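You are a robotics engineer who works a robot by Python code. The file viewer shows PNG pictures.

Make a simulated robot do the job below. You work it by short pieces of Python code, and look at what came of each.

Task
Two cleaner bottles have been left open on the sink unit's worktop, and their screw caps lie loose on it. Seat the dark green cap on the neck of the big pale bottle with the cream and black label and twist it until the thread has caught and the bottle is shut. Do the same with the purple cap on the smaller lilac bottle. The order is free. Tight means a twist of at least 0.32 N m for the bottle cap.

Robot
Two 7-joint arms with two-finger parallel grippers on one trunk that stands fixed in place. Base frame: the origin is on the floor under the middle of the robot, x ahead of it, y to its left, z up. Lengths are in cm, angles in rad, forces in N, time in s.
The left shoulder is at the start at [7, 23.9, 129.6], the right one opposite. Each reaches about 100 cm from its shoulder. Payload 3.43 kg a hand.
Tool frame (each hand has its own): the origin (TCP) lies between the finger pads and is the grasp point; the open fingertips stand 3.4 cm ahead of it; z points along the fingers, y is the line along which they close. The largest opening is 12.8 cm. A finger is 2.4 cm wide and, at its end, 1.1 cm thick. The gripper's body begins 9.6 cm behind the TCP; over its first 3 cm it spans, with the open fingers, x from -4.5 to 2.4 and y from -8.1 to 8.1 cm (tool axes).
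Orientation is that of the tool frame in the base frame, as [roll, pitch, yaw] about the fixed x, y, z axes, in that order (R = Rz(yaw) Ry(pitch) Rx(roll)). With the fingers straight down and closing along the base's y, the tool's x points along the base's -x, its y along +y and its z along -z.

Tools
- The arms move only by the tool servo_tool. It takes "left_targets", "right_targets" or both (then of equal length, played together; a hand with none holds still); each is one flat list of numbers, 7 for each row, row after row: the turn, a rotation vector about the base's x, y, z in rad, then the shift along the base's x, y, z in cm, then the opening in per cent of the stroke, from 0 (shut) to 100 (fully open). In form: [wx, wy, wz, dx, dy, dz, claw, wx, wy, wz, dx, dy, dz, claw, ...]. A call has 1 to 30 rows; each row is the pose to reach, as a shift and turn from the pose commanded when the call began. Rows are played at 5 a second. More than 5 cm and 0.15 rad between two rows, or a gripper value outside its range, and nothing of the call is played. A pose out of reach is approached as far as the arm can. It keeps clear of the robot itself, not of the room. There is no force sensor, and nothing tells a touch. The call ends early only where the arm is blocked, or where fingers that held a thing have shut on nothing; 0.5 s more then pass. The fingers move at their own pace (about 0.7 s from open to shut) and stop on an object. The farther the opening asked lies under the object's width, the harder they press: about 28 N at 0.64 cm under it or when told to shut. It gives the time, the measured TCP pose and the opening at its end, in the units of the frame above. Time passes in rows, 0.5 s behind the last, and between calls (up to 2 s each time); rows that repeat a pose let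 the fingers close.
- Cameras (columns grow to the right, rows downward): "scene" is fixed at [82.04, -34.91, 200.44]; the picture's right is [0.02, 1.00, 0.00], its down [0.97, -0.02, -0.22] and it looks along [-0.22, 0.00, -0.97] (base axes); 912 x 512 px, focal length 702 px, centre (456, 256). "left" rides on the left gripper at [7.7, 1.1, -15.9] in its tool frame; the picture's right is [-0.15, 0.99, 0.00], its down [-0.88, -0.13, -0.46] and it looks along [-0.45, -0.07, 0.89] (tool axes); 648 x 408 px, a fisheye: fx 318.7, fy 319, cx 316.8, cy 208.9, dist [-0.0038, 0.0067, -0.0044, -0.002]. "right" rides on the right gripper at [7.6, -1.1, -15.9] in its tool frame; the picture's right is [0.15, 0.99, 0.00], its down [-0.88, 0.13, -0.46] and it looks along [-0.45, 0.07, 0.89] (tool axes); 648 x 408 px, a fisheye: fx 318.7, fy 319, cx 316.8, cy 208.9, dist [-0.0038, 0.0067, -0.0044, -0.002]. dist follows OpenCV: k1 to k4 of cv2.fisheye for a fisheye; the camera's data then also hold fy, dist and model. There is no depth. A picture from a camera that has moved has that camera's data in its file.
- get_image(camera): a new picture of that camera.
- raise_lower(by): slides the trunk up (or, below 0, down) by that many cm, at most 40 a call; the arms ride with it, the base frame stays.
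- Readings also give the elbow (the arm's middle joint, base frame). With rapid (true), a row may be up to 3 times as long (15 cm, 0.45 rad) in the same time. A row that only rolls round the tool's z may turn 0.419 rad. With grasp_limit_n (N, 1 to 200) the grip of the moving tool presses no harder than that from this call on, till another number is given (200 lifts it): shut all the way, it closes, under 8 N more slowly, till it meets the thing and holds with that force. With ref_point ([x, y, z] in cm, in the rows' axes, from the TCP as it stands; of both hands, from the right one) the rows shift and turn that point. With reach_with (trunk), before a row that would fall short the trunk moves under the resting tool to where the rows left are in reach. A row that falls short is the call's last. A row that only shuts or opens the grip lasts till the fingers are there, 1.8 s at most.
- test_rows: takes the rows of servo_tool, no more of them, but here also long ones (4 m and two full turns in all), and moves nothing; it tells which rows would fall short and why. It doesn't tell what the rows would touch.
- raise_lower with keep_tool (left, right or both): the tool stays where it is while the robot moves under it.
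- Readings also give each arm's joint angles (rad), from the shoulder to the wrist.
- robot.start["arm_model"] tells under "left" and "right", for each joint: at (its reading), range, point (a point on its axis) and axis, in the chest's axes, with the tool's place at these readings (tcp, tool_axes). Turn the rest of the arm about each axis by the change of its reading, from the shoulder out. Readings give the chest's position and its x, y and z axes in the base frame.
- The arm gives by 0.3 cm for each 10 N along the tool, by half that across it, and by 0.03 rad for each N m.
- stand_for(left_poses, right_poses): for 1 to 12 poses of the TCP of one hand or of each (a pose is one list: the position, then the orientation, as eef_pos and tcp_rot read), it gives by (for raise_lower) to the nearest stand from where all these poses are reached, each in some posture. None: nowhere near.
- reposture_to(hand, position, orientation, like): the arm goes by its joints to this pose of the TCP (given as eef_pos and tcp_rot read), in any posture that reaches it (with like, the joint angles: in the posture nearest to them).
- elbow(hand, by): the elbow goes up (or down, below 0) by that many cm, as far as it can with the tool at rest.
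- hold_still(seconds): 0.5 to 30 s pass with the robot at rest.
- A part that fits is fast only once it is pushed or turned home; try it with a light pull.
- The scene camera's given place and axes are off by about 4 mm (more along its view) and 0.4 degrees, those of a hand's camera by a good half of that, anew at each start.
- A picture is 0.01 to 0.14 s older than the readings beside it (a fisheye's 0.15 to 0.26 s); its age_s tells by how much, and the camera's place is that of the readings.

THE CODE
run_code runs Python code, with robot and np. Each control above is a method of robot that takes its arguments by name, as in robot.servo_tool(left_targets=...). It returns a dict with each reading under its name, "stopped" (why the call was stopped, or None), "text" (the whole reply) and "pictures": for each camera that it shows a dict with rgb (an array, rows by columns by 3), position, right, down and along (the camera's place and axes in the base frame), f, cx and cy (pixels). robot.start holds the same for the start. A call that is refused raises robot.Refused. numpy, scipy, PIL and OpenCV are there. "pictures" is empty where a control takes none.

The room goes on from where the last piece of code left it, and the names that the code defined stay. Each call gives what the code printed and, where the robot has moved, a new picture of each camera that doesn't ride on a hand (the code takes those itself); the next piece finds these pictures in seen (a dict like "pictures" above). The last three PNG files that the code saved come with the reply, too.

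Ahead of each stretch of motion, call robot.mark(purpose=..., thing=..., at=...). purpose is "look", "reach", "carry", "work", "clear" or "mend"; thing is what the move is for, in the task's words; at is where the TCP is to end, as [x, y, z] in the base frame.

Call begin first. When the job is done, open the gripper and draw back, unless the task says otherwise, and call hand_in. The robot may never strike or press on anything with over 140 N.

Request:
begin()

```text
The code runs in /workdir/runs/start0.
t: 0.0
left_eef_pos: [51.69, -7.48, 137.2]
left_tcp_rot: [3.141, -0.002, -3.14]
left_opening: 12.81
left_joint angles: [2.244, 0.089, -1.655, 1.421, 2.236, -1.653, 1.332]
left_elbow: [40.68, 24.28, 156.38]
right_eef_pos: [43.93, -46.45, 132.91]
right_tcp_rot: [-3.14, 0.001, 3.141]
right_opening: 12.81
right_joint angles: [2.147, -0.335, 1.489, 1.888, 0.972, 1.644, 1.543]
right_elbow: [41.86, -12.68, 152.59]
trunk travel left (down, up): [-77.6, 16.4]
chest position: [0.59, -0.0, 129.58]
chest axes: [[1.0, 0.0, -0.004], [0.0, 1.0, 0.0007], [0.004, -0.0007, 1.0]]
at 0 s; pictures: scene
```

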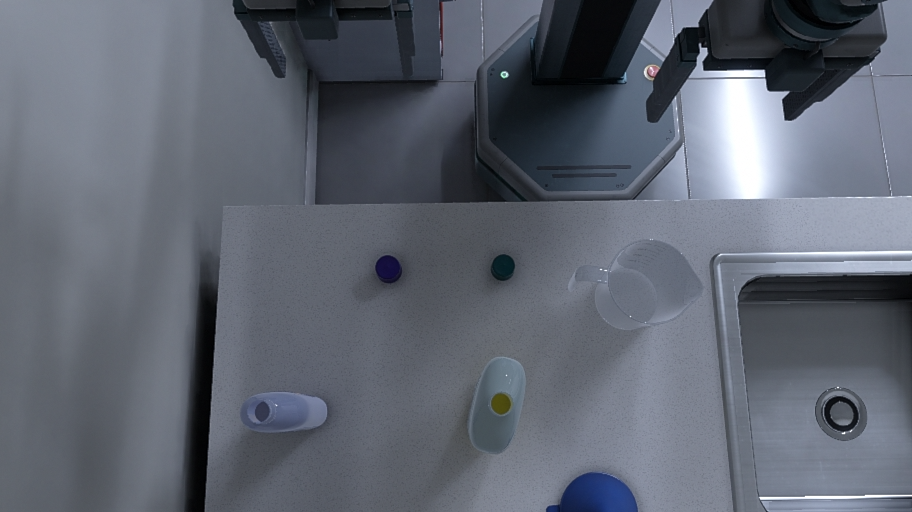

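```python
import json
from PIL import Image
print(robot.start.keys())
print({k:v for k,v in robot.start.items() if k not in('pictures','text')})
sc=robot.start['pictures']['scene']
print({k:v for k,v in sc.items() if k!='rgb'})
L0=robot.get_image(camera='left'); R0=robot.get_image(camera='right')
print(L0['text'])
for n,r in (('left',L0),('right',R0)):
    p=r['pictures'][n]
    print({k:v for k,v in p.items() if k!='rgb'})
    Image.fromarray(p['rgb']).resize((1296,816),Image.LANCZOS).save(n+'0.png')
Image.fromarray(sc['rgb']).crop((200,200,740,512)).resize((1620,936),Image.LANCZOS).save('sc0.png')
```

```text
dict_keys(['stopped', 'text', 't', 'left_eef_pos', 'left_tcp_rot', 'left_opening', 'left_joint angles', 'left_elbow', 'right_eef_pos', 'right_tcp_rot', 'right_opening', 'right_joint angles', 'right_elbow', 'trunk travel left (down, up)', 'chest position', 'chest axes', 'pictures', 'arm_model'])
{'stopped': None, 't': 0.0, 'left_eef_pos': [51.69, -7.48, 137.2], 'left_tcp_rot': [3.141, -0.002, -3.14], 'left_opening': 12.81, 'left_joint angles': [2.244, 0.089, -1.655, 1.421, 2.236, -1.653, 1.332], 'left_elbow': [40.68, 24.28, 156.38], 'right_eef_pos': [43.93, -46.45, 132.91], 'right_tcp_rot': [-3.14, 0.001, 3.141], 'right_opening': 12.81, 'right_joint angles': [2.147, -0.335, 1.489, 1.888, 0.972, 1.644, 1.543], 'right_elbow': [41.86, -12.68, 152.59], 'trunk travel left (down, up)': [-77.6, 16.4], 'chest position': [0.59, -0.0, 129.58], 'chest axes': [[1.0, 0.0, -0.004], [0.0, 1.0, 0.0007], [0.004, -0.0007, 1.0]], 'arm_model': {'left': {'at': [2.24537, 0.08884, -1.65405, 1.42052, 2.23489, -1.65352, 1.33204], 'range': [[-1.15192, 2.96706], [-0.40143, 2.56563], [-2.56563, 2.56563], [0.03491, 2.51327], [-2.86234, 2.86234], [-2.00713, 2.00713], [-3.00197, 3.00197]], 'point':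 [[6.48, 16.41, 0.05], [6.48, 24.03, 0.05], [16.44, 25.18, 8.08], [40.09, 24.61, 26.8], [45.07, 14.95, 29.74], [50.47, -7.2, 31.69], [50.51, -7.21, 26.19]], 'axis': [[0.0, -1.0, 0.0007], [-0.6277, 0.0005, 0.7785], [-0.7754, -0.0891, -0.6251], [0.6197, 0.0823, -0.7805], [-0.2358, 0.9681, -0.0851], [-0.9714, -0.2372, -0.0067], [-0.0071, 0.0008, 1.0]], 'slides': [False, False, False, False, False, False, False], 'tcp': [50.64, -7.22, 8.09], 'tool_axes': [[-1.0, -0.0006, -0.0071], [-0.0006, 1.0, -0.0008], [0.0071, -0.0008, -1.0]]}, 'right': {'at': [2.1471, -0.3358, 1.48911, 1.88827, 0.97197, 1.64358, 1.54287], 'range': [[-1.15192, 2.96706], [-0.40143, 2.56563], [-2.56563, 2.56563], [0.03491, 2.51327], [-2.86234, 2.86234], [-2.00713, 2.00713], [-3.00197, 3.00197]], 'point': [[6.48, -16.24, 0.07], [6.48, -23.86, 0.08], [16.63, -19.62, 6.73], [41.05, -12.8, 23.06], [43.43, -23.47, 25.72], [42.79, -46.29, 27.44], [42.84, -46.3, 21.94]], 'axis': [[0.0, -1.0, 0.0007], [0.5483, -0.0006, -0.8363], [0.7896, 0.3298, 0.5175], [0.5689, -0.0775, -0.8187], [-0.028, -0.9968, 0.0749], [0.9996, -0.0274, 0.0087], [0.0086, -0.0024, -1.0]], 'slides': [False, False, False, False, False, False, False], 'tcp': [43.0, -46.34, 3.84], 'tool_axes': [[-1.0, -0.0006, -0.0086], [-0.0005, 1.0, -0.0024], [0.0086, -0.0024, -1.0]]}}}
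{'position': array([ 82.04, -34.91, 200.44]), 'right': array([0.0174, 0.9998, 0.    ]), 'down': array([ 0.9745, -0.017 , -0.2239]), 'along': array([-0.2238,  0.0039, -0.9746]), 'f': 702.0, 'cx': 456.0, 'cy': 256.0, 'age_s': 0.09}
taken
{'position': array([ 44.2 ,  -6.33, 153.25]), 'right': array([0.1435, 0.9896, 0.0014]), 'down': array([ 0.8814, -0.1284,  0.4546]), 'along': array([ 0.4501, -0.0639, -0.8907]), 'f': 318.7, 'cx': 316.8, 'cy': 208.9, 'fy': 319.0, 'dist': array([-0.0038,  0.0067, -0.0044, -0.002 ]), 'model': 'fisheye', 'age_s': 0.159}
{'position': array([ 36.48, -47.6 , 149.17]), 'right': array([-0.1475,  0.989 , -0.0017]), 'down': array([0.8804, 0.132 , 0.4555]), 'along': array([ 0.4507,  0.0657, -0.8903]), 'f': 318.7, 'cx': 316.8, 'cy': 208.9, 'fy': 319.0, 'dist': array([-0.0038,  0.0067, -0.0044, -0.002 ]), 'model': 'fisheye', 'age_s': 0.194}
at 0 s; pictures: left0.png, right0.png, sc0.png
```

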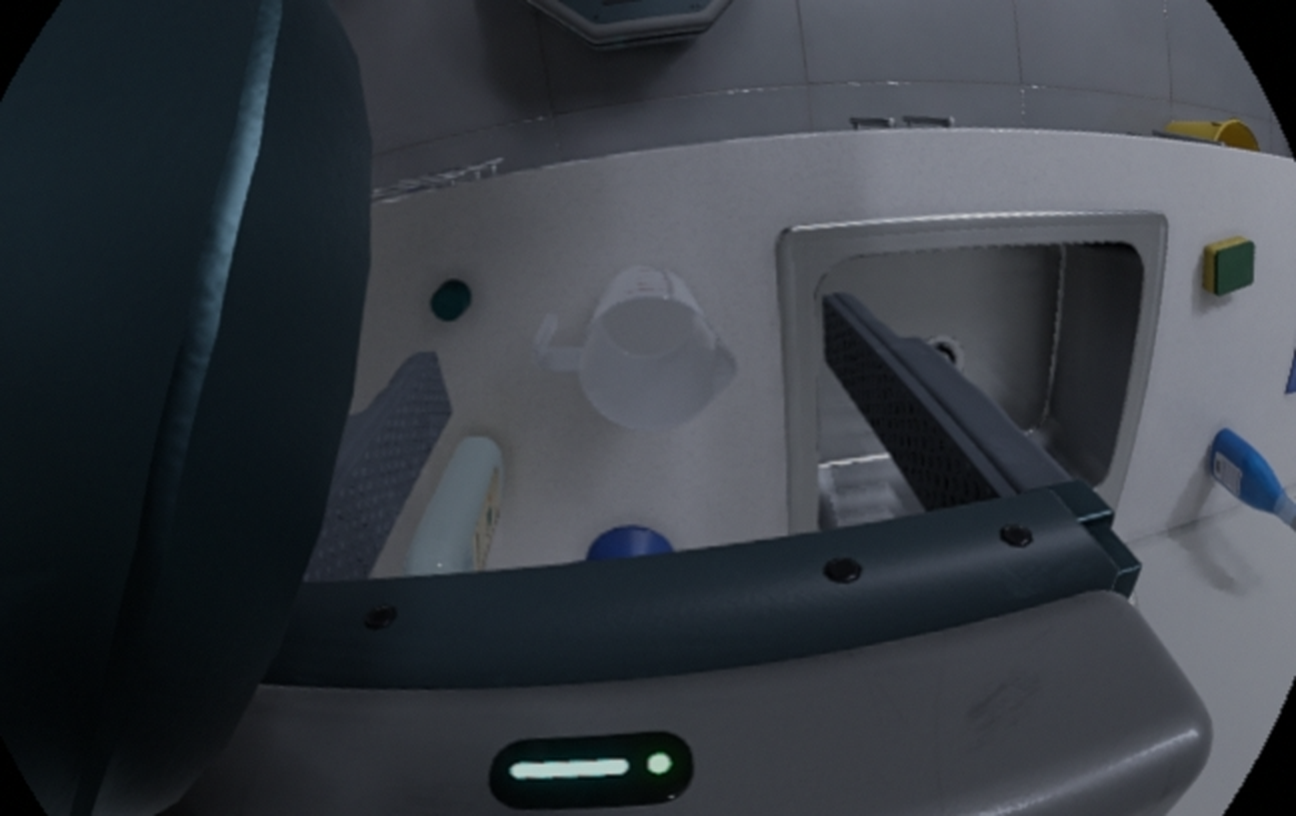

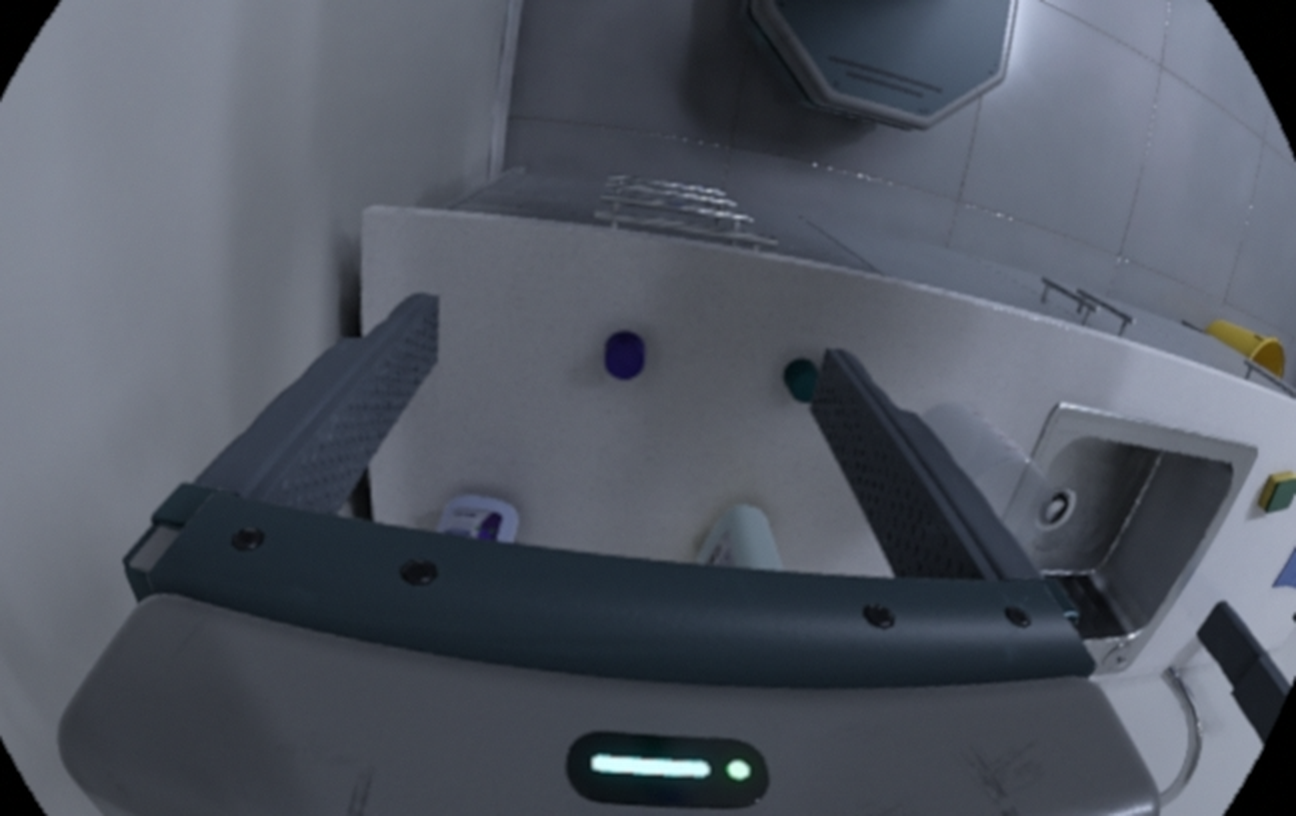

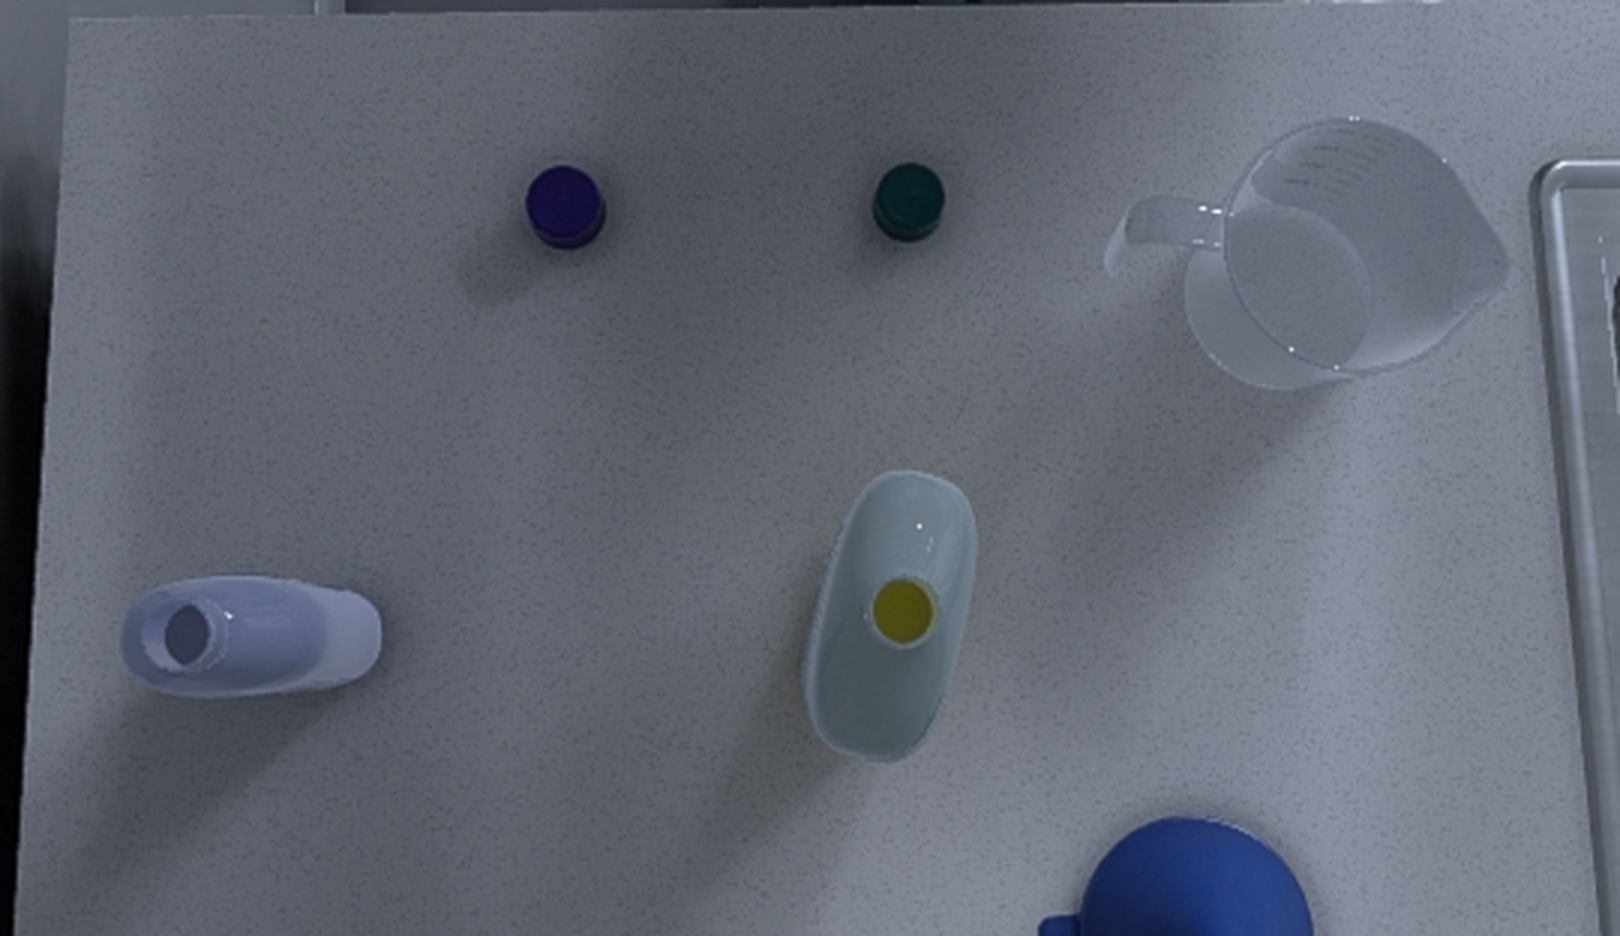

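```python
import cv2
from scipy.spatial.transform import Rotation as Rot
from scipy.optimize import least_squares
from PIL import ImageDraw
def camR(p): return np.array([p['right'],p['down'],p['along']],float).T
def ray(p,u,v):
    x=(u-p['cx'])/p['f']; y=(v-p['cy'])/p.get('fy',p['f'])
    if p.get('model')=='fisheye':
        td=np.hypot(x,y); k=p['dist']; th=td
        for _ in range(20):
            th=td/(1+k[0]*th**2+k[1]*th**4+k[2]*th**6+k[3]*th**8)
        s=np.sin(th)/max(td,1e-9); d=np.array([x*s,y*s,np.cos(th)])
    else: d=np.array([x,y,1.]); d/=np.linalg.norm(d)
    d=camR(p)@d
    return np.array(p['position'],float),d/np.linalg.norm(d)
def proj(p,P):
    P=np.atleast_2d(np.array(P,float)); c=np.linalg.solve(camR(p),(P-p['position']).T).T
    if p.get('model')=='fisheye':
        r=np.hypot(c[:,0],c[:,1]); th=np.arctan2(r,c[:,2]); k=p['dist']
        td=th*(1+k[0]*th**2+k[1]*th**4+k[2]*th**6+k[3]*th**8)
        x=c[:,0]/np.maximum(r,1e-9)*td; y=c[:,1]/np.maximum(r,1e-9)*td
    else: x=c[:,0]/c[:,2]; y=c[:,1]/c[:,2]
    return np.c_[p['cx']+p['f']*x,p['cy']+p.get('fy',p['f'])*y]
def onz(p,u,v,z):
    o,d=ray(p,u,v); return o+d*(z-o[2])/d[2]
def tri(obs):
    A=np.zeros((3,3));b=np.zeros(3);rs=[]
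    for p,u,v in obs:
        o,d=ray(p,u,v); M=np.eye(3)-np.outer(d,d); A+=M;b+=M@o; rs.append((o,M))
    X=np.linalg.solve(A,b); return X,[round(float(np.linalg.norm(M@(X-o))),2) for o,M in rs]
def crop(p,box,s,name=None,gain=1.0,gamma=1.0,grid=10):
    a=p['rgb'] if isinstance(p,dict) else p
    a=(np.clip((a/255.*gain),0,1)**gamma*255).astype(np.uint8)
    im=Image.fromarray(a).crop(box).resize(((box[2]-box[0])*s,(box[3]-box[1])*s),Image.BICUBIC)
    d=ImageDraw.Draw(im)
    if grid:
        for x in range(-(-box[0]//grid)*grid,box[2],grid):
            X=(x-box[0]+.5)*s; d.line([X,0,X,6],fill=(255,255,0)); d.text((X+2,6),str(x),fill=(255,255,0))
        for y in range(-(-box[1]//grid)*grid,box[3],grid):
            Y=(y-box[1]+.5)*s; d.line([0,Y,6,Y],fill=(255,255,0)); d.text((8,Y-5),str(y),fill=(255,255,0))
    if name: im.save(name)
    return im
def side(ims,name):
    W=sum(i.width for i in ims);H=max(i.height for i in ims);o=Image.new('RGB',(W,H));x=0
    for i in ims:o.paste(i,(x,0));x+=i.width
    o.save(name)
l0=L0['pictures']['left'];r0=R0['pictures']['right']
np.set_printoptions(precision=2,suppress=True)
print('corner',tri([(sc,223,206),(r0,182,104)]))
print('purple',tri([(sc,388.3,268.5),(r0,312,177)]))
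print('green',tri([(sc,502.6,267),(l0,225.3,149.6)]))
print('sinkcorner',tri([(sc,714,256),(r0,530.5,202),(l0,392,114)]))
side([crop(sc,(365,245,415,295),12,gain=1.8),crop(sc,(480,245,530,295),12,gain=1.8)],'a.png')
side([crop(r0,(290,155,340,205),10,gain=2.2),crop(r0,(375,165,425,215),10,gain=2.2),crop(l0,(200,125,250,175),10,gain=2.2)],'b.png')
side([crop(sc,(230,360,340,470),7,gain=1.5),crop(sc,(445,350,555,460),7,gain=1.5)],'c.png')
```

```text
corner (array([ 47.61, -72.55,  90.08]), [0.03, 0.03])
purple (array([ 58.9 , -45.26,  91.6 ]), [0.03, 0.03])
green (array([ 59.02, -27.2 ,  92.08]), [0.06, 0.06])
sinkcorner (array([57.06,  7.36, 90.12]), [0.41, 0.47, 0.13])
at 0 s; pictures: a.png, b.png, c.png
```

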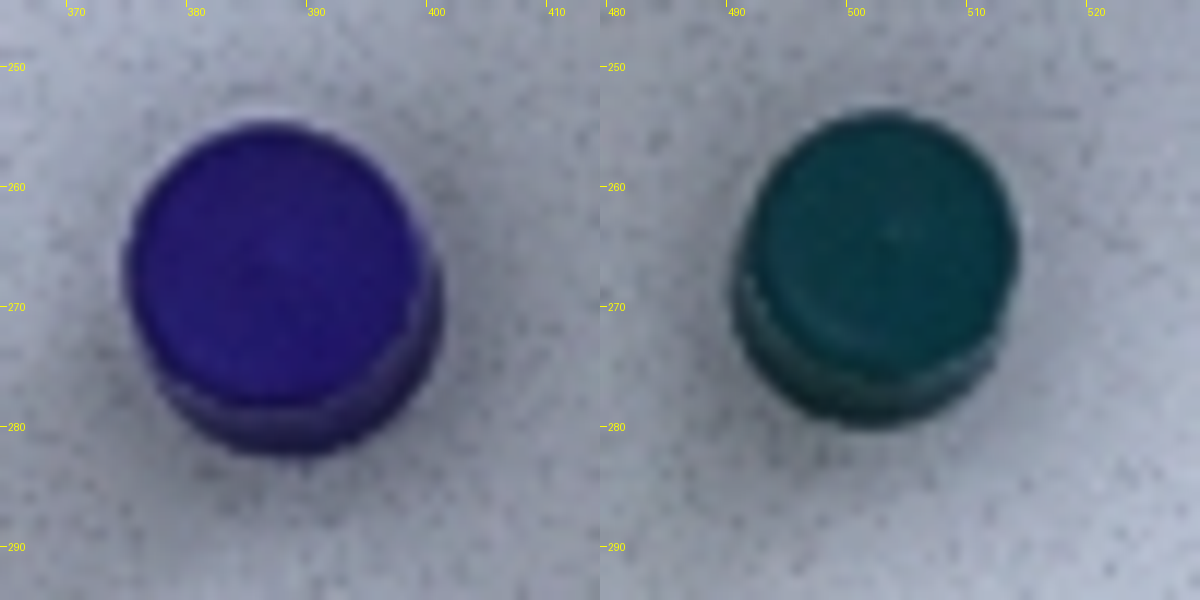

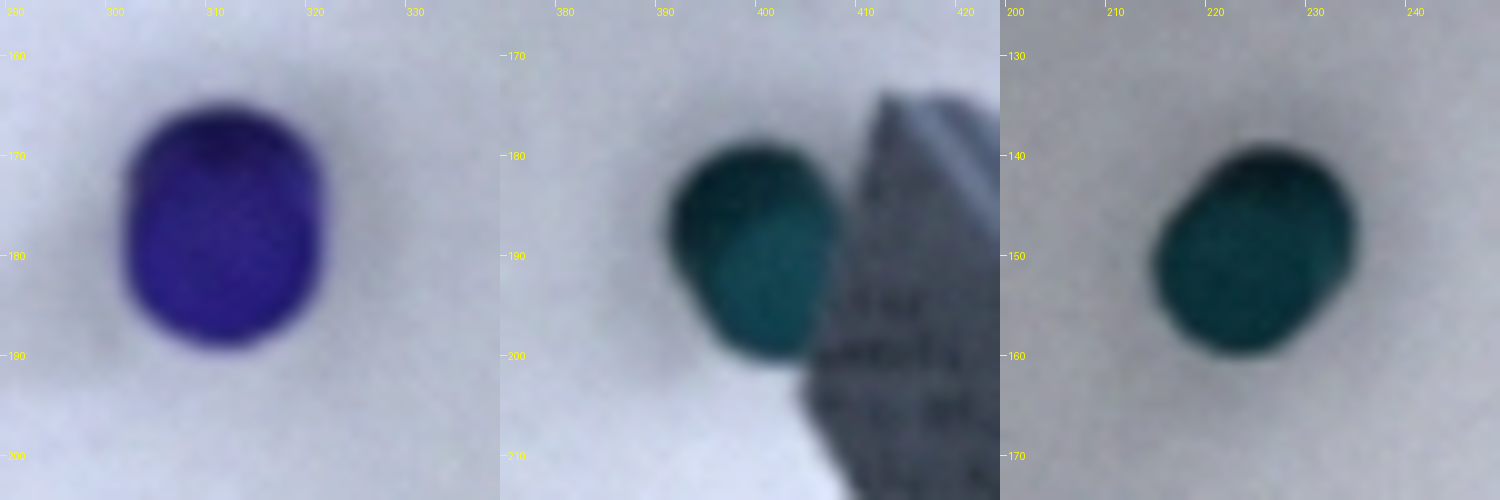

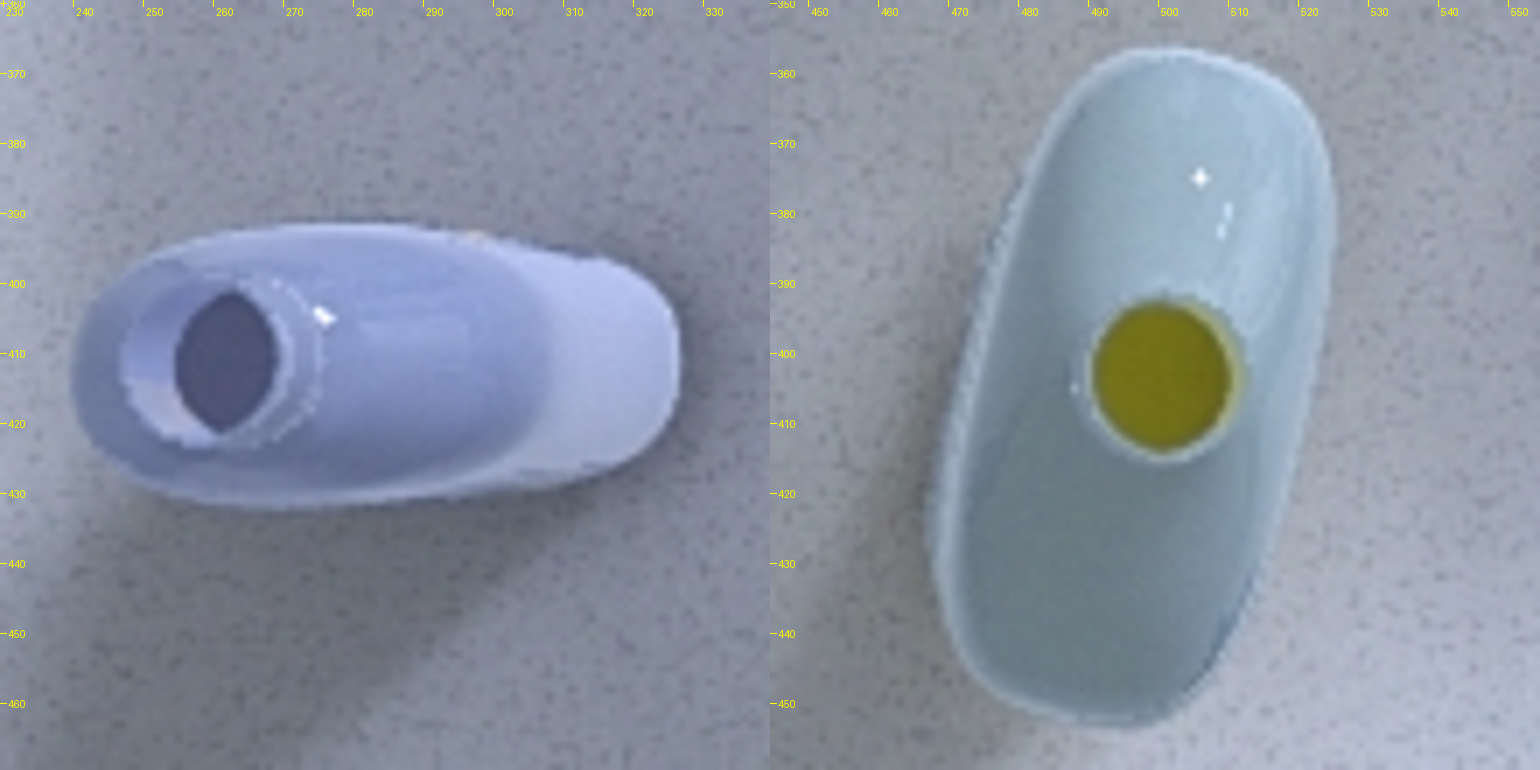

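```python
side([crop(r0,(205,235,275,285),10,gain=2.0),crop(r0,(335,240,405,290),10,gain=2.0)],'a.png')
crop(l0,(190,120,380,300),6,'b.png',gain=2.0)
crop(sc,(560,230,720,340),8,'c.png',gain=1.4)
for z in (90,100,105,110,115,120):
    print(z,'big neck',onz(sc,501,403.6,z),'lilac neck',onz(sc,258.3,411.3,z),'lilac +y end',onz(sc,326.5,412,z),'big ends',onz(sc,505,356.5,z),onz(sc,488,452.5,z))
AM=robot.start['arm_model']
def fk(hand,q,chest=None,full=False):
    m=AM[hand]; R=np.eye(3); t=np.zeros(3); pts=[];axs=[]
    for i in range(7):
        a=np.array(m['axis'][i]);a=a/np.linalg.norm(a); p=np.array(m['point'][i])
        pts.append(R@p+t);axs.append(R@a)
        Ri=Rot.from_rotvec(a*(q[i]-m['at'][i])).as_matrix()
        t=R@(p-Ri@p)+t; R=R@Ri
    P=R@np.array(m['tcp'])+t; T=R@np.array(m['tool_axes']).T
    C=np.array(robot.start['chest axes']).T; c=np.array(robot.start['chest position'] if chest is None else chest)
    if full: return C@P+c,C@T,np.array(pts)@C.T+c,np.array(axs)@C.T
    return C@P+c,C@T
for h in ('left','right'):
    print(fk(h,robot.start[h+'_joint angles'],full=True))
    q=np.array(robot.start[h+'_joint angles'])
    for e in (0.035,0.1,0.2,0.3,0.4,0.5,0.6,0.8,1.0):
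        q[3]=e; _,_,pts,_=fk(h,q,full=True); print(e,round(np.linalg.norm(pts[5]-pts[1]),2),end='; ')
```

```text
90 big neck [ 80.12 -27.95  90.  ] lilac neck [ 80.63 -65.26  90.  ] lilac +y end [ 80.91 -54.78  90.  ] big ends [ 72.93 -27.09  90.  ] [ 87.34 -30.15  90.  ]
100 big neck [ 80.29 -28.58 100.  ] lilac neck [ 80.75 -62.51 100.  ] lilac +y end [ 81.01 -52.98 100.  ] big ends [ 73.75 -27.8  100.  ] [ 86.86 -30.58 100.  ]
105 big neck [ 80.38 -28.89 105.  ] lilac neck [ 80.82 -61.14 105.  ] lilac +y end [ 81.07 -52.08 105.  ] big ends [ 74.16 -28.15 105.  ] [ 86.62 -30.8  105.  ]
110 big neck [ 80.47 -29.21 110.  ] lilac neck [ 80.88 -59.76 110.  ] lilac +y end [ 81.12 -51.18 110.  ] big ends [ 74.58 -28.51 110.  ] [ 86.38 -31.01 110.  ]
115 big neck [ 80.55 -29.52 115.  ] lilac neck [ 80.95 -58.39 115.  ] lilac +y end [ 81.17 -50.28 115.  ] big ends [ 74.99 -28.86 115.  ] [ 86.14 -31.23 115.  ]
120 big neck [ 80.64 -29.84 120.  ] lilac neck [ 81.01 -57.01 120.  ] lilac +y end [ 81.22 -49.38 120.  ] big ends [ 75.4  -29.22 120.  ] [ 85.9  -31.44 120.  ]
(array([ 51.26,  -7.22, 137.37]), array([[-1., -0.,  0.],
       [-0.,  1.,  0.],
       [-0.,  0., -1.]]), array([[  7.07,  16.41, 129.62],
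       [  7.07,  24.03, 129.62],
       [ 17.07,  25.18, 137.6 ],
       [ 40.83,  24.6 , 156.19],
       [ 45.82,  14.94, 159.08],
       [ 51.24,  -7.22, 160.97],
       [ 51.25,  -7.22, 155.47]]), array([[ 0.  , -1.  ,  0.  ],
       [-0.62, -0.  ,  0.78],
       [-0.78, -0.09, -0.62],
       [ 0.62,  0.08, -0.78],
       [-0.24,  0.97, -0.08],
       [-0.97, -0.24, -0.  ],
       [-0.  , -0.  ,  1.  ]]))
0.035 76.6; 0.1 76.73; 0.2 76.77; 0.3 76.62; 0.4 76.29; 0.5 75.77; 0.6 75.06; 0.8 73.09; 1.0 70.4; (array([ 43.6 , -46.36, 133.21]), array([[-1.,  0.,  0.],
       [ 0.,  1., -0.],
       [-0., -0., -1.]]), array([[  7.07, -16.24, 129.61],
       [  7.07, -23.86, 129.62],
       [ 17.25, -19.63, 136.23],
       [ 41.74, -12.85, 152.47],
       [ 44.13, -23.52, 155.11],
       [ 43.48, -46.34, 156.81],
       [ 43.51, -46.35, 151.31]]), array([[ 0.  , -1.  ,  0.  ],
       [ 0.54, -0.  , -0.84],
       [ 0.79,  0.33,  0.51],
       [ 0.57, -0.08, -0.82],
       [-0.03, -1.  ,  0.07],
       [ 1.  , -0.03,  0.  ],
       [ 0.  , -0.  , -1.  ]]))
0.035 76.6; 0.1 76.73; 0.2 76.77; 0.3 76.63; 0.4 76.29; 0.5 75.77; 0.6 75.06; 0.8 73.09; 1.0 70.4;
at 0 s; pictures: a.png, b.png, c.png
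```

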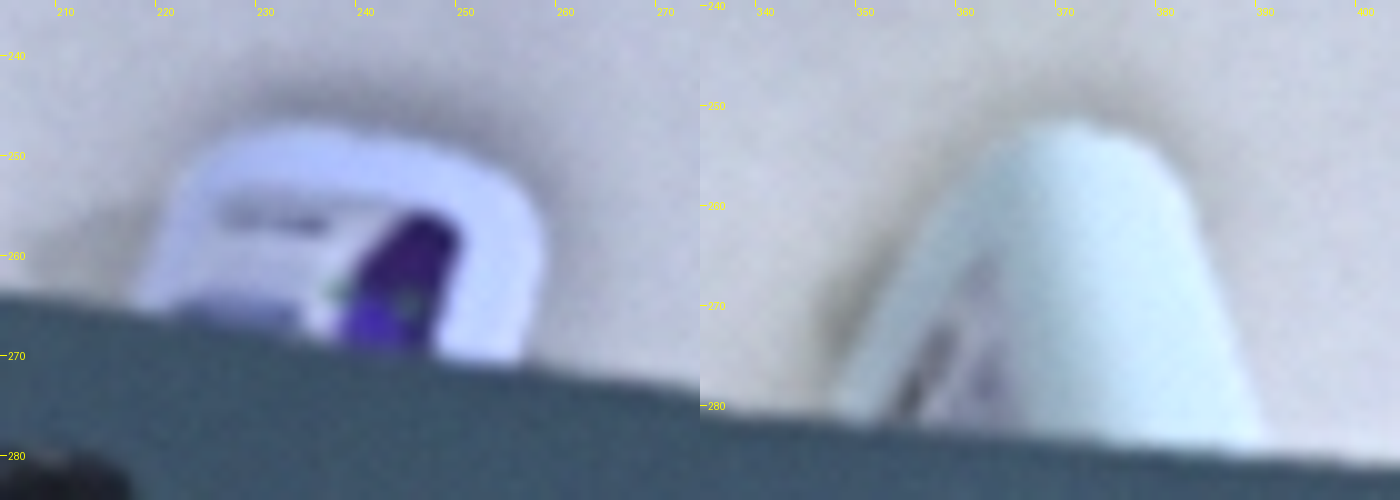

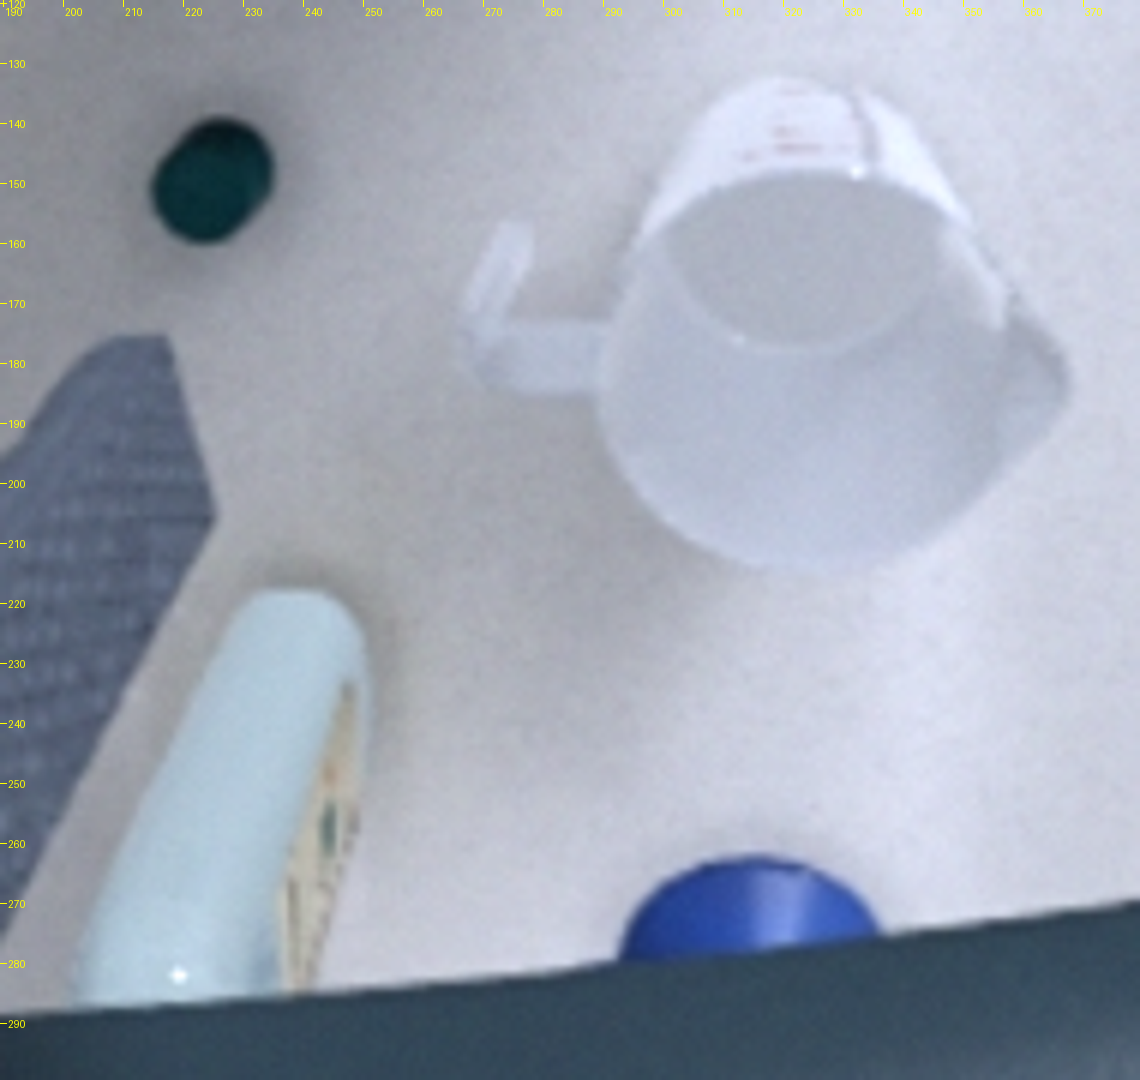

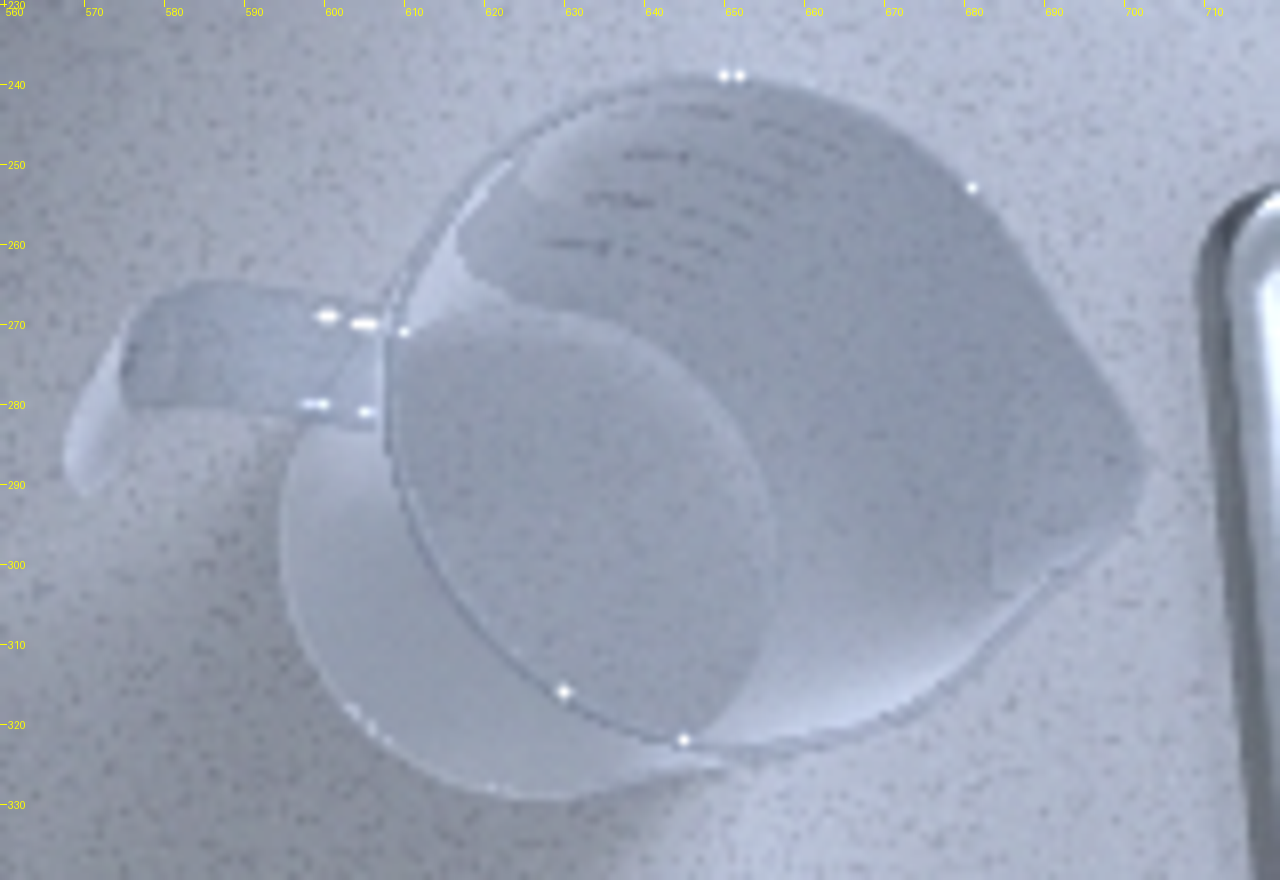

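```python
print('spout',tri([(sc,703,288),(l0,368,183)]),'handle root',tri([(sc,607,275),(l0,290,179)]),'handle end',tri([(sc,569,286),(l0,275.5,159)]))
print('jug base',onz(sc,625,299,90),onz(l0,322,155,90))
print('lilac base pts',[onz(r0,u,v,90.3) for u,v in ((223,252),(228,248),(236,246.5),(245,248),(253,251),(258,256))])
print('big base',[onz(r0,u,v,90.3) for u,v in ((360,257),(366,252.5),(372,251.5),(379,254),(383,259))],[onz(l0,u,v,90.3) for u,v in ((231,220),(238,217.5),(245,219),(250,227))])
print('blue',onz(l0,315,262,90),onz(sc,598,472,90),onz(sc,598,472,100))
print('wall',onz(sc,307,200,0),onz(sc,307,90,0), 'edge',onz(sc,206,500,90))
def rpy(R): return Rot.from_matrix(R).as_euler('xyz').tolist()
def Rm(r): return Rot.from_euler('xyz',r).as_matrix()
def Rz(a): return Rot.from_rotvec([0,0,a]).as_matrix()
def Rdown(yaw): return Rm([np.pi,0,yaw])     # tool x (camera side) at angle yaw
def Rside(yaw,pitch,camup=True):   # fingers heading yaw, pitched down
    z=np.array([np.cos(yaw)*np.cos(pitch),np.sin(yaw)*np.cos(pitch),-np.sin(pitch)])
    x=np.array([np.cos(yaw)*np.sin(pitch),np.sin(yaw)*np.sin(pitch),np.cos(pitch)])*(1 if camup else -1)
    return np.c_[x,np.cross(z,x),z]
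d=np.radians
for z in (117,121,125,129):
    print(z,robot.stand_for(right_poses=[[80.6,-29.7,z]+rpy(Rdown(0))])['text'])
for pit in (0,15,30):
  for z in (101,105):
    print(pit,z,robot.stand_for(left_poses=[[79,-29.4,z]+rpy(Rside(d(-12),d(pit)))],right_poses=[[80.6,-29.7,124]+rpy(Rdown(0))])['text'])
```

```text
spout (array([ 65.18,  -0.6 , 104.86]), [0.14, 0.14]) handle root (array([ 62.96, -13.45, 103.95]), [0.04, 0.04]) handle end (array([ 62.44, -17.09,  93.15]), [0.09, 0.09])
jug base [64.17 -7.69 90.  ] [63.93 -8.01 90.  ]
lilac base pts [array([ 80.6 , -63.11,  90.3 ]), array([ 79.25, -61.9 ,  90.3 ]), array([ 78.49, -60.  ,  90.3 ]), array([ 78.54, -57.89,  90.3 ]), array([ 79.06, -56.01,  90.3 ]), array([ 80.26, -54.8 ,  90.3 ])]
big base [array([ 77.  , -31.69,  90.3 ]), array([ 75.59, -30.6 ,  90.3 ]), array([ 75.14, -29.29,  90.3 ]), array([ 75.61, -27.5 ,  90.3 ]), array([ 76.87, -26.2 ,  90.3 ])] [array([ 76.  , -30.92,  90.3 ]), array([ 75.59, -29.07,  90.3 ]), array([ 76.21, -27.52,  90.3 ]), array([ 78.44, -26.86,  90.3 ])]
blue [ 90.6  -13.41  90.  ] [ 90.46 -13.65  90.  ] [ 89.7  -15.57 100.  ]
wall [ 18.09 -78.27   0.  ] [-17.55 -79.34   0.  ] edge [ 93.45 -72.48  90.  ]
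117 by: None
121 by: None
125 by: None
129 by: None
solution.py:74: UserWarning: Gimbal lock detected. Setting third angle to zero since it is not possible to uniquely determine all angles.
0 101 by: None
0 105 by: None
15 101 by: None
15 105 by: None
30 101 by: None
30 105 by: None
at 0 s; pictures: scene
```

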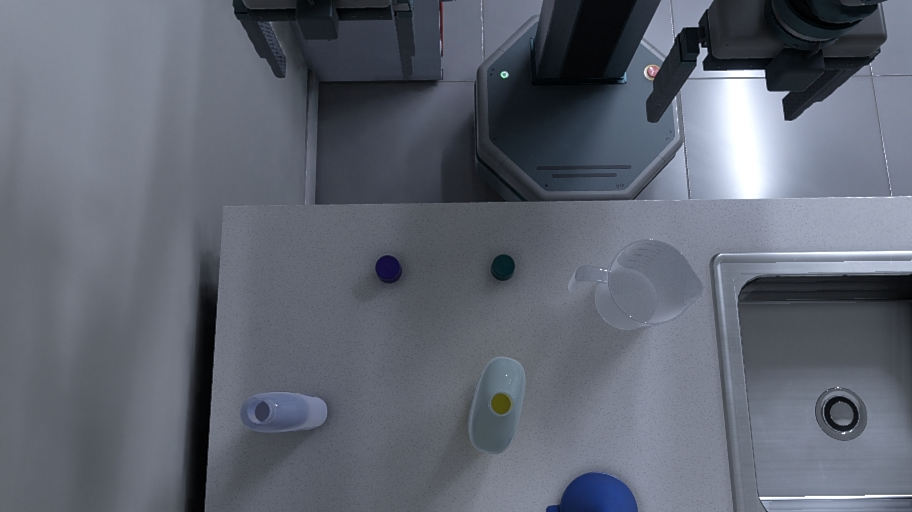

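```python
import warnings; warnings.filterwarnings('ignore')
for x in (72,75,77,78,79,80):
    print(x,[robot.stand_for(right_poses=[[x,-29.7,121]+rpy(Rdown(y))])['text'] for y in (0,2)])
S=robot.start
def longrow(hand,P,R,op=100,S0=None):
    S0=S0 or S
    return list(Rot.from_matrix(R@Rm(S0[hand+'_tcp_rot']).T).as_rotvec())+list(np.array(P)-S0[hand+'_eef_pos'])+[op]
for x in (76,78,80.6):
  for z in (117,121):
    print(x,z,robot.test_rows(right_targets=longrow('right',[59,-27,100],Rdown(-np.pi/2))+longrow('right',[x,-29.7,z],Rdown(-0.1)))['text'])
for pit in (0,15,30):
    print(pit,robot.test_rows(left_targets=longrow('left',[79,-29.4,104],Rside(d(-12),d(pit),False)))['text'])
    print(robot.stand_for(left_poses=[[79,-29.4,104]+rpy(Rside(d(-12),d(pit)+.01,False))])['text'],robot.stand_for(left_poses=[[79,-29.4,104]+rpy(Rside(d(-12),d(pit)+.01,True))])['text'])
```

```text
72 ['by: 10.0', 'by: 10.0']
75 ['by: 10.0', 'by: 10.0']
77 ['by: 10.0', 'by: 10.0']
78 ['by: 10.0', 'by: 10.0']
79 ['by: 10.0', 'by: 10.0']
80 ['by: None', 'by: None']
76 117 right hand would fall short: row 1, 2 (row 1: the arm would meet the other arm; short by 39.7 cm and 1.518 rad; another posture of the arm reaches the last pose; with reach_with the robot looks for a place from which the rows are in reach)
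76 121 right hand would fall short: row 1, 2 (row 1: the arm would meet the other arm; short by 39.7 cm and 1.518 rad; another posture of the arm reaches the last pose; with reach_with the robot looks for a place from which the rows are in reach)
78 117 right hand would fall short: row 1, 2 (row 1: the arm would meet the other arm; short by 39.7 cm and 1.518 rad; another posture of the arm reaches the last pose; with reach_with the robot looks for a place from which the rows are in reach)
78 121 right hand would fall short: row 1, 2 (row 1: the arm would meet the other arm; short by 39.7 cm and 1.518 rad; another posture of the arm reaches the last pose; with reach_with the robot looks for a place from which the rows are in reach)
80.6 117 right hand would fall short: row 1, 2 (row 1: the arm would meet the other arm; short by 39.7 cm and 1.518 rad; another posture of the arm reaches the last pose; with reach_with the robot looks for a place from which the rows are in reach)
80.6 121 right hand would fall short: row 1, 2 (row 1: the arm would meet the other arm; short by 39.7 cm and 1.518 rad; another posture of the arm reaches the last pose; with reach_with the robot looks for a place from which the rows are in reach)
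0 left hand would fall short: row 1 (row 1: the arm would meet the other arm; short by 47.0 cm and 1.536 rad; the last pose is in reach with the trunk moved by -10.0 cm; with reach_with the robot looks for a place from which the rows are in reach)
by: -10.0 by: -20.0
15 left hand would fall short: row 1 (row 1: the arm would meet the other arm; short by 47.0 cm and 1.292 rad; another posture of the arm reaches the last pose; with reach_with the robot looks for a place from which the rows are in reach)
by: -10.0 by: -10.0
30 left hand would fall short: row 1 (row 1: the arm would meet the other arm; short by 46.9 cm and 1.03 rad; another posture of the arm reaches the last pose; with reach_with the robot looks for a place from which the rows are in reach)
by: -10.0 by: -10.0
at 0 s; pictures: scene
```

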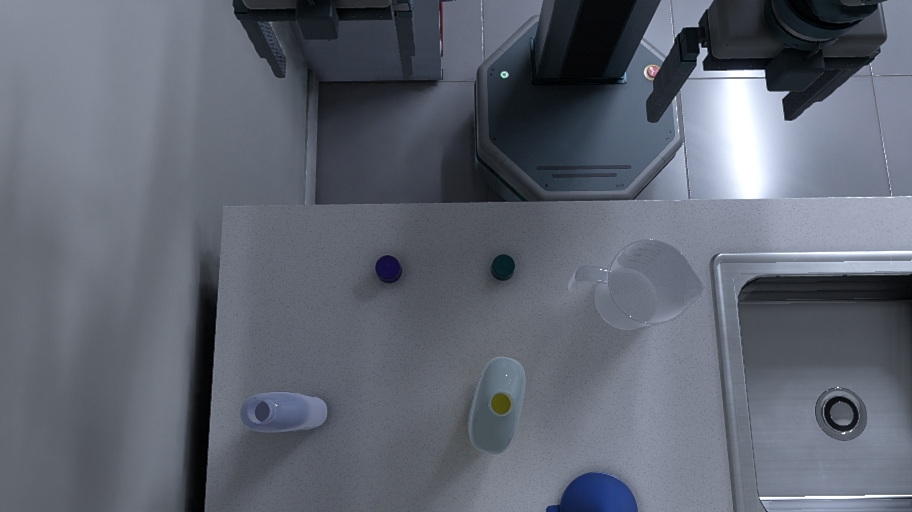

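```python
def test(Ls,Rs,S0=None):
    kw={}
    if Ls: kw['left_targets']=sum([longrow('left',P,R,S0=S0) for P,R in Ls],[])
    if Rs: kw['right_targets']=sum([longrow('right',P,R,S0=S0) for P,R in Rs],[])
    try: return robot.test_rows(**kw)['text']
    except robot.Refused as e: return 'REF '+str(e)
La=([52,10,137],Rdown(np.pi))
Ra=(S['right_eef_pos'],Rdown(np.pi))
for x in (76,78,80.6,82,84):
  for z in (107,117,):
    print(x,z,test([La]*3,[Ra,([59,-40,110],Rdown(-np.pi/2)),([x,-29.7,z],Rdown(-0.1))]))
r=robot.test_rows(left_targets=longrow('left',*La)); print(r)
```

```text
76 107 every row is in reach
76 117 every row is in reach
78 107 every row is in reach
78 117 every row is in reach
80.6 107 every row is in reach
80.6 117 every row is in reach
82 107 every row is in reach
82 117 every row is in reach
84 107 right hand would fall short: row 3 (row 3: the arm is stretched; short by 0.5 cm and 0.017 rad; no clear posture reaches the last pose from here; it does with the tool turned by [-0.017, -0.262, 0.0] rad about the base axes; with reach_with the robot looks for a place from which the rows are in reach)
84 117 right hand would fall short: row 3 (row 3: the arm is stretched; short by 1.4 cm and 0.07 rad; no clear posture reaches the last pose from here; it does with the tool turned by [0.332, -0.401, 0.0] rad about the base axes; with reach_with the robot looks for a place from which the rows are in reach)
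{'stopped': None, 'text': 'every row is in reach', 'every row is in reach': '', 'pictures': {}}
at 0 s; pictures: scene
```

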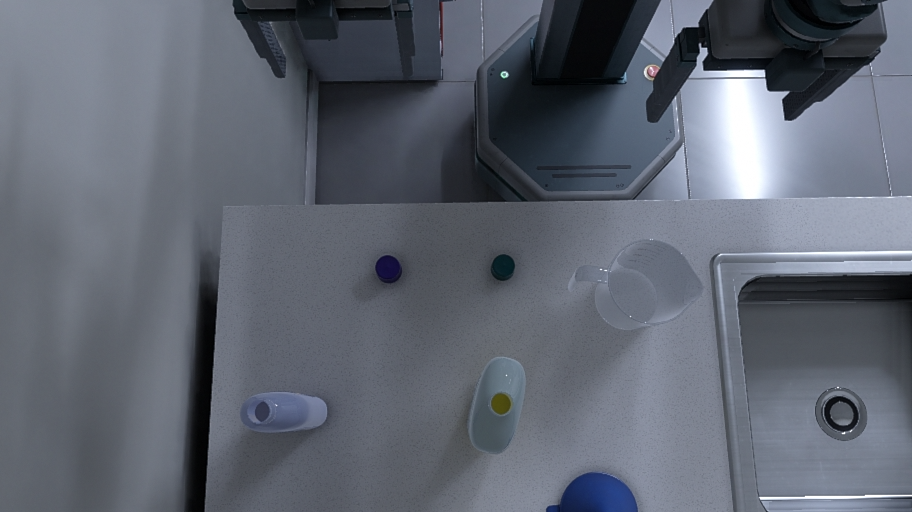

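```python
from scipy.spatial.transform import Slerp
def simik(hand,q,poses,chest=None):
    q=np.array(q,float);out=[]
    for P,R in poses:
        for _ in range(30):
            p,T,pts,ax=fk(hand,q,chest,True)
            e=np.r_[(np.array(P)-p)/30,Rot.from_matrix(R@T.T).as_rotvec()]
            if np.linalg.norm(e)<1e-4:break
            J=np.r_[np.cross(ax,p-pts).T/30,ax.T]
            dq=J.T@np.linalg.solve(J@J.T+1e-4*np.eye(6),e); q+=dq*min(1,.2/np.abs(dq).max())
        out.append((q.copy(),pts[3]))
    return out
def lin(P0,R0,P1,R1,n):
    s=Slerp([0,1],Rot.from_matrix([R0,R1]))
    return [(np.array(P0)+(np.array(P1)-P0)*t,s(t).as_matrix()) for t in np.linspace(0,1,n+1)[1:]]
def Rs(yaw,pitch,roll): return Rside(yaw,pitch,False)@Rz(roll)
for sgn in (1,-1,0):
    poses=[]
    for t in np.linspace(0,1,25)[1:]:
        poses.append((np.array(S['left_eef_pos'])*(1-t)+t*np.array([62,-3,120]),Rs(d(-35)*t,d(90-80*t),sgn*np.pi*t)))
    poses+=lin(*poses[-1],[66,-26.5,110],Rs(d(-12),d(10),sgn*np.pi),10)
    poses+=lin(*poses[-1],[78.5,-29.2,107],Rs(d(-12),d(10),sgn*np.pi),5)
    poses+=lin(*poses[-1],[66,-26.5,110],Rs(d(-12),d(10),sgn*np.pi),5)
    poses+=lin(*poses[-1],[67,-41,102],Rs(d(-50),d(10),sgn*np.pi),10)
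    o=simik('left',S['left_joint angles'],poses)
    print(sgn)
    for i in (5,11,17,23,33,38,53): print(i,*o[i])
poses=[]
for t in np.linspace(0,1,25)[1:]: poses.append((np.array(S['right_eef_pos'])*(1-t)+t*np.array([59,-27,94]),Rdown(np.pi+t*np.pi)))
for t in np.linspace(0,1,25)[1:]: poses.append((np.array([59,-27,94])*(1-t)+t*np.array([80.6,-29.7,119]),Rdown(t*np.pi)))
o=simik('right',S['right_joint angles'],poses)
for i in (5,11,17,23,29,35,41,47): print(i,*o[i])
def overlay(p,pts,box,s,name=None,gain=2,col=(255,0,0),im=None,r=1.5,grid=20):
    im=im or crop(p,box,s,gain=gain,grid=grid); dr=ImageDraw.Draw(im)
    for u,v in proj(p,pts):
        X=(u-box[0]+.5)*s;Y=(v-box[1]+.5)*s; dr.ellipse([X-r,Y-r,X+r,Y+r],fill=col)
    if name: im.save(name)
    return im
def tool2base(S_,hand,pts): return np.array(pts)@Rm(S_[hand+'_tcp_rot']).T+S_[hand+'_eef_pos']
fp=[[x,y,z] for x in(-1.2,1.2) for y in(-6.4,6.4) for z in np.arange(3.4,-7,-1)]
overlay(r0,tool2base(S,'right',fp),(90,130,540,310),3,'a.png')
overlay(l0,tool2base(S,'left',fp),(110,130,560,310),3,'b.png')
crop(sc,(620,0,912,140),5,'c.png',gain=2)
```

```text
1
5 [ 2.17  0.18 -1.6   1.73  1.82 -1.5   0.61] [ 42.48  28.44 153.55]
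11 [ 2.11  0.28 -1.67  2.04  1.35 -1.31 -0.03] [ 43.29  32.86 150.97]
17 [ 2.07  0.36 -1.92  2.26  0.7  -1.15 -0.55] [ 43.71  36.32 148.39]
23 [ 1.98  0.38 -2.24  2.28 -0.12 -1.14 -0.96] [ 45.23  37.66 143.9 ]
33 [ 1.66 -0.34 -2.1   1.52  0.29 -1.49 -1.02] [ 46.56   7.2  131.41]
38 [ 1.52 -0.42 -2.17  0.95  0.26 -1.07 -1.11] [ 44.91   4.02 125.94]
53 [ 1.47 -0.4  -2.22  1.07 -0.3  -0.65 -0.83] [ 45.03   4.78 123.76]
-1
5 [ 2.36  0.15 -1.85  1.73  2.   -1.27  2.1 ] [ 37.76  27.29 159.51]
11 [ 2.44  0.19 -2.05  2.04  1.49 -0.9   3.17] [ 35.7   29.11 161.25]
17 [ 2.15  0.33 -2.01  2.26  0.69 -1.08  4.25] [ 42.48  35.12 151.27]
23 [ 1.63  0.54 -1.82  2.28 -0.01 -1.11  4.85] [ 45.42  43.35 131.  ]
33 [ 1.38 -0.23 -1.8   1.52 -0.   -1.54  4.91] [ 47.19  11.17 121.21]
38 [ 1.34 -0.35 -1.82  0.95 -0.01 -1.1   4.92] [ 45.08   6.47 119.97]
53 [ 1.29 -0.32 -1.91  1.07 -0.33 -0.58  5.07] [ 45.01   7.8  117.65]
0
5 [ 2.26  0.17 -1.71  1.73  1.9  -1.39  1.37] [ 40.38  28.14 156.43]
11 [ 2.24  0.26 -1.82  2.04  1.41 -1.16  1.57] [ 40.67  32.01 155.17]
17 [ 2.08  0.36 -1.93  2.26  0.7  -1.14  1.82] [ 43.58  36.19 148.73]
23 [ 1.78  0.49 -2.    2.28 -0.05 -1.12  1.9 ] [ 45.63  41.7  136.45]
33 [ 1.5  -0.26 -1.93  1.52  0.12 -1.54  1.91] [ 47.43   9.87 125.56]
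38 [ 1.42 -0.37 -1.96  0.95  0.1  -1.1   1.88] [ 45.26   5.68 122.53]
53 [ 1.37 -0.35 -2.03  1.07 -0.32 -0.61  2.09] [ 45.28   6.76 120.24]
5 [ 2.11 -0.44  1.74  2.    1.1   1.44  0.87] [ 41.81  -8.41 149.63]
11 [ 2.04 -0.51  1.97  2.02  1.25  1.27  0.19] [ 42.2   -5.53 146.22]
17 [ 1.94 -0.55  2.15  1.95  1.4   1.11 -0.48] [ 43.07  -3.79 141.74]
23 [ 1.8  -0.57  2.27  1.79  1.48  0.98 -1.13] [ 44.05  -3.   136.15]
29 [ 1.88 -0.51  2.24  1.62  1.29  1.06 -1.74] [ 44.5   -5.23 139.48]
35 [ 1.95 -0.42  2.26  1.4   1.1   1.15 -2.33] [ 45.17  -8.83 142.6 ]
41 [ 1.99 -0.29  2.31  1.11  0.91  1.26 -2.91] [ 46.09 -13.9  144.58]
47 [ 1.94 -0.11  2.38  0.62  0.74  1.49 -3.46] [ 47.83 -21.36 142.97]
at 0 s; pictures: a.png, b.png, c.png
```

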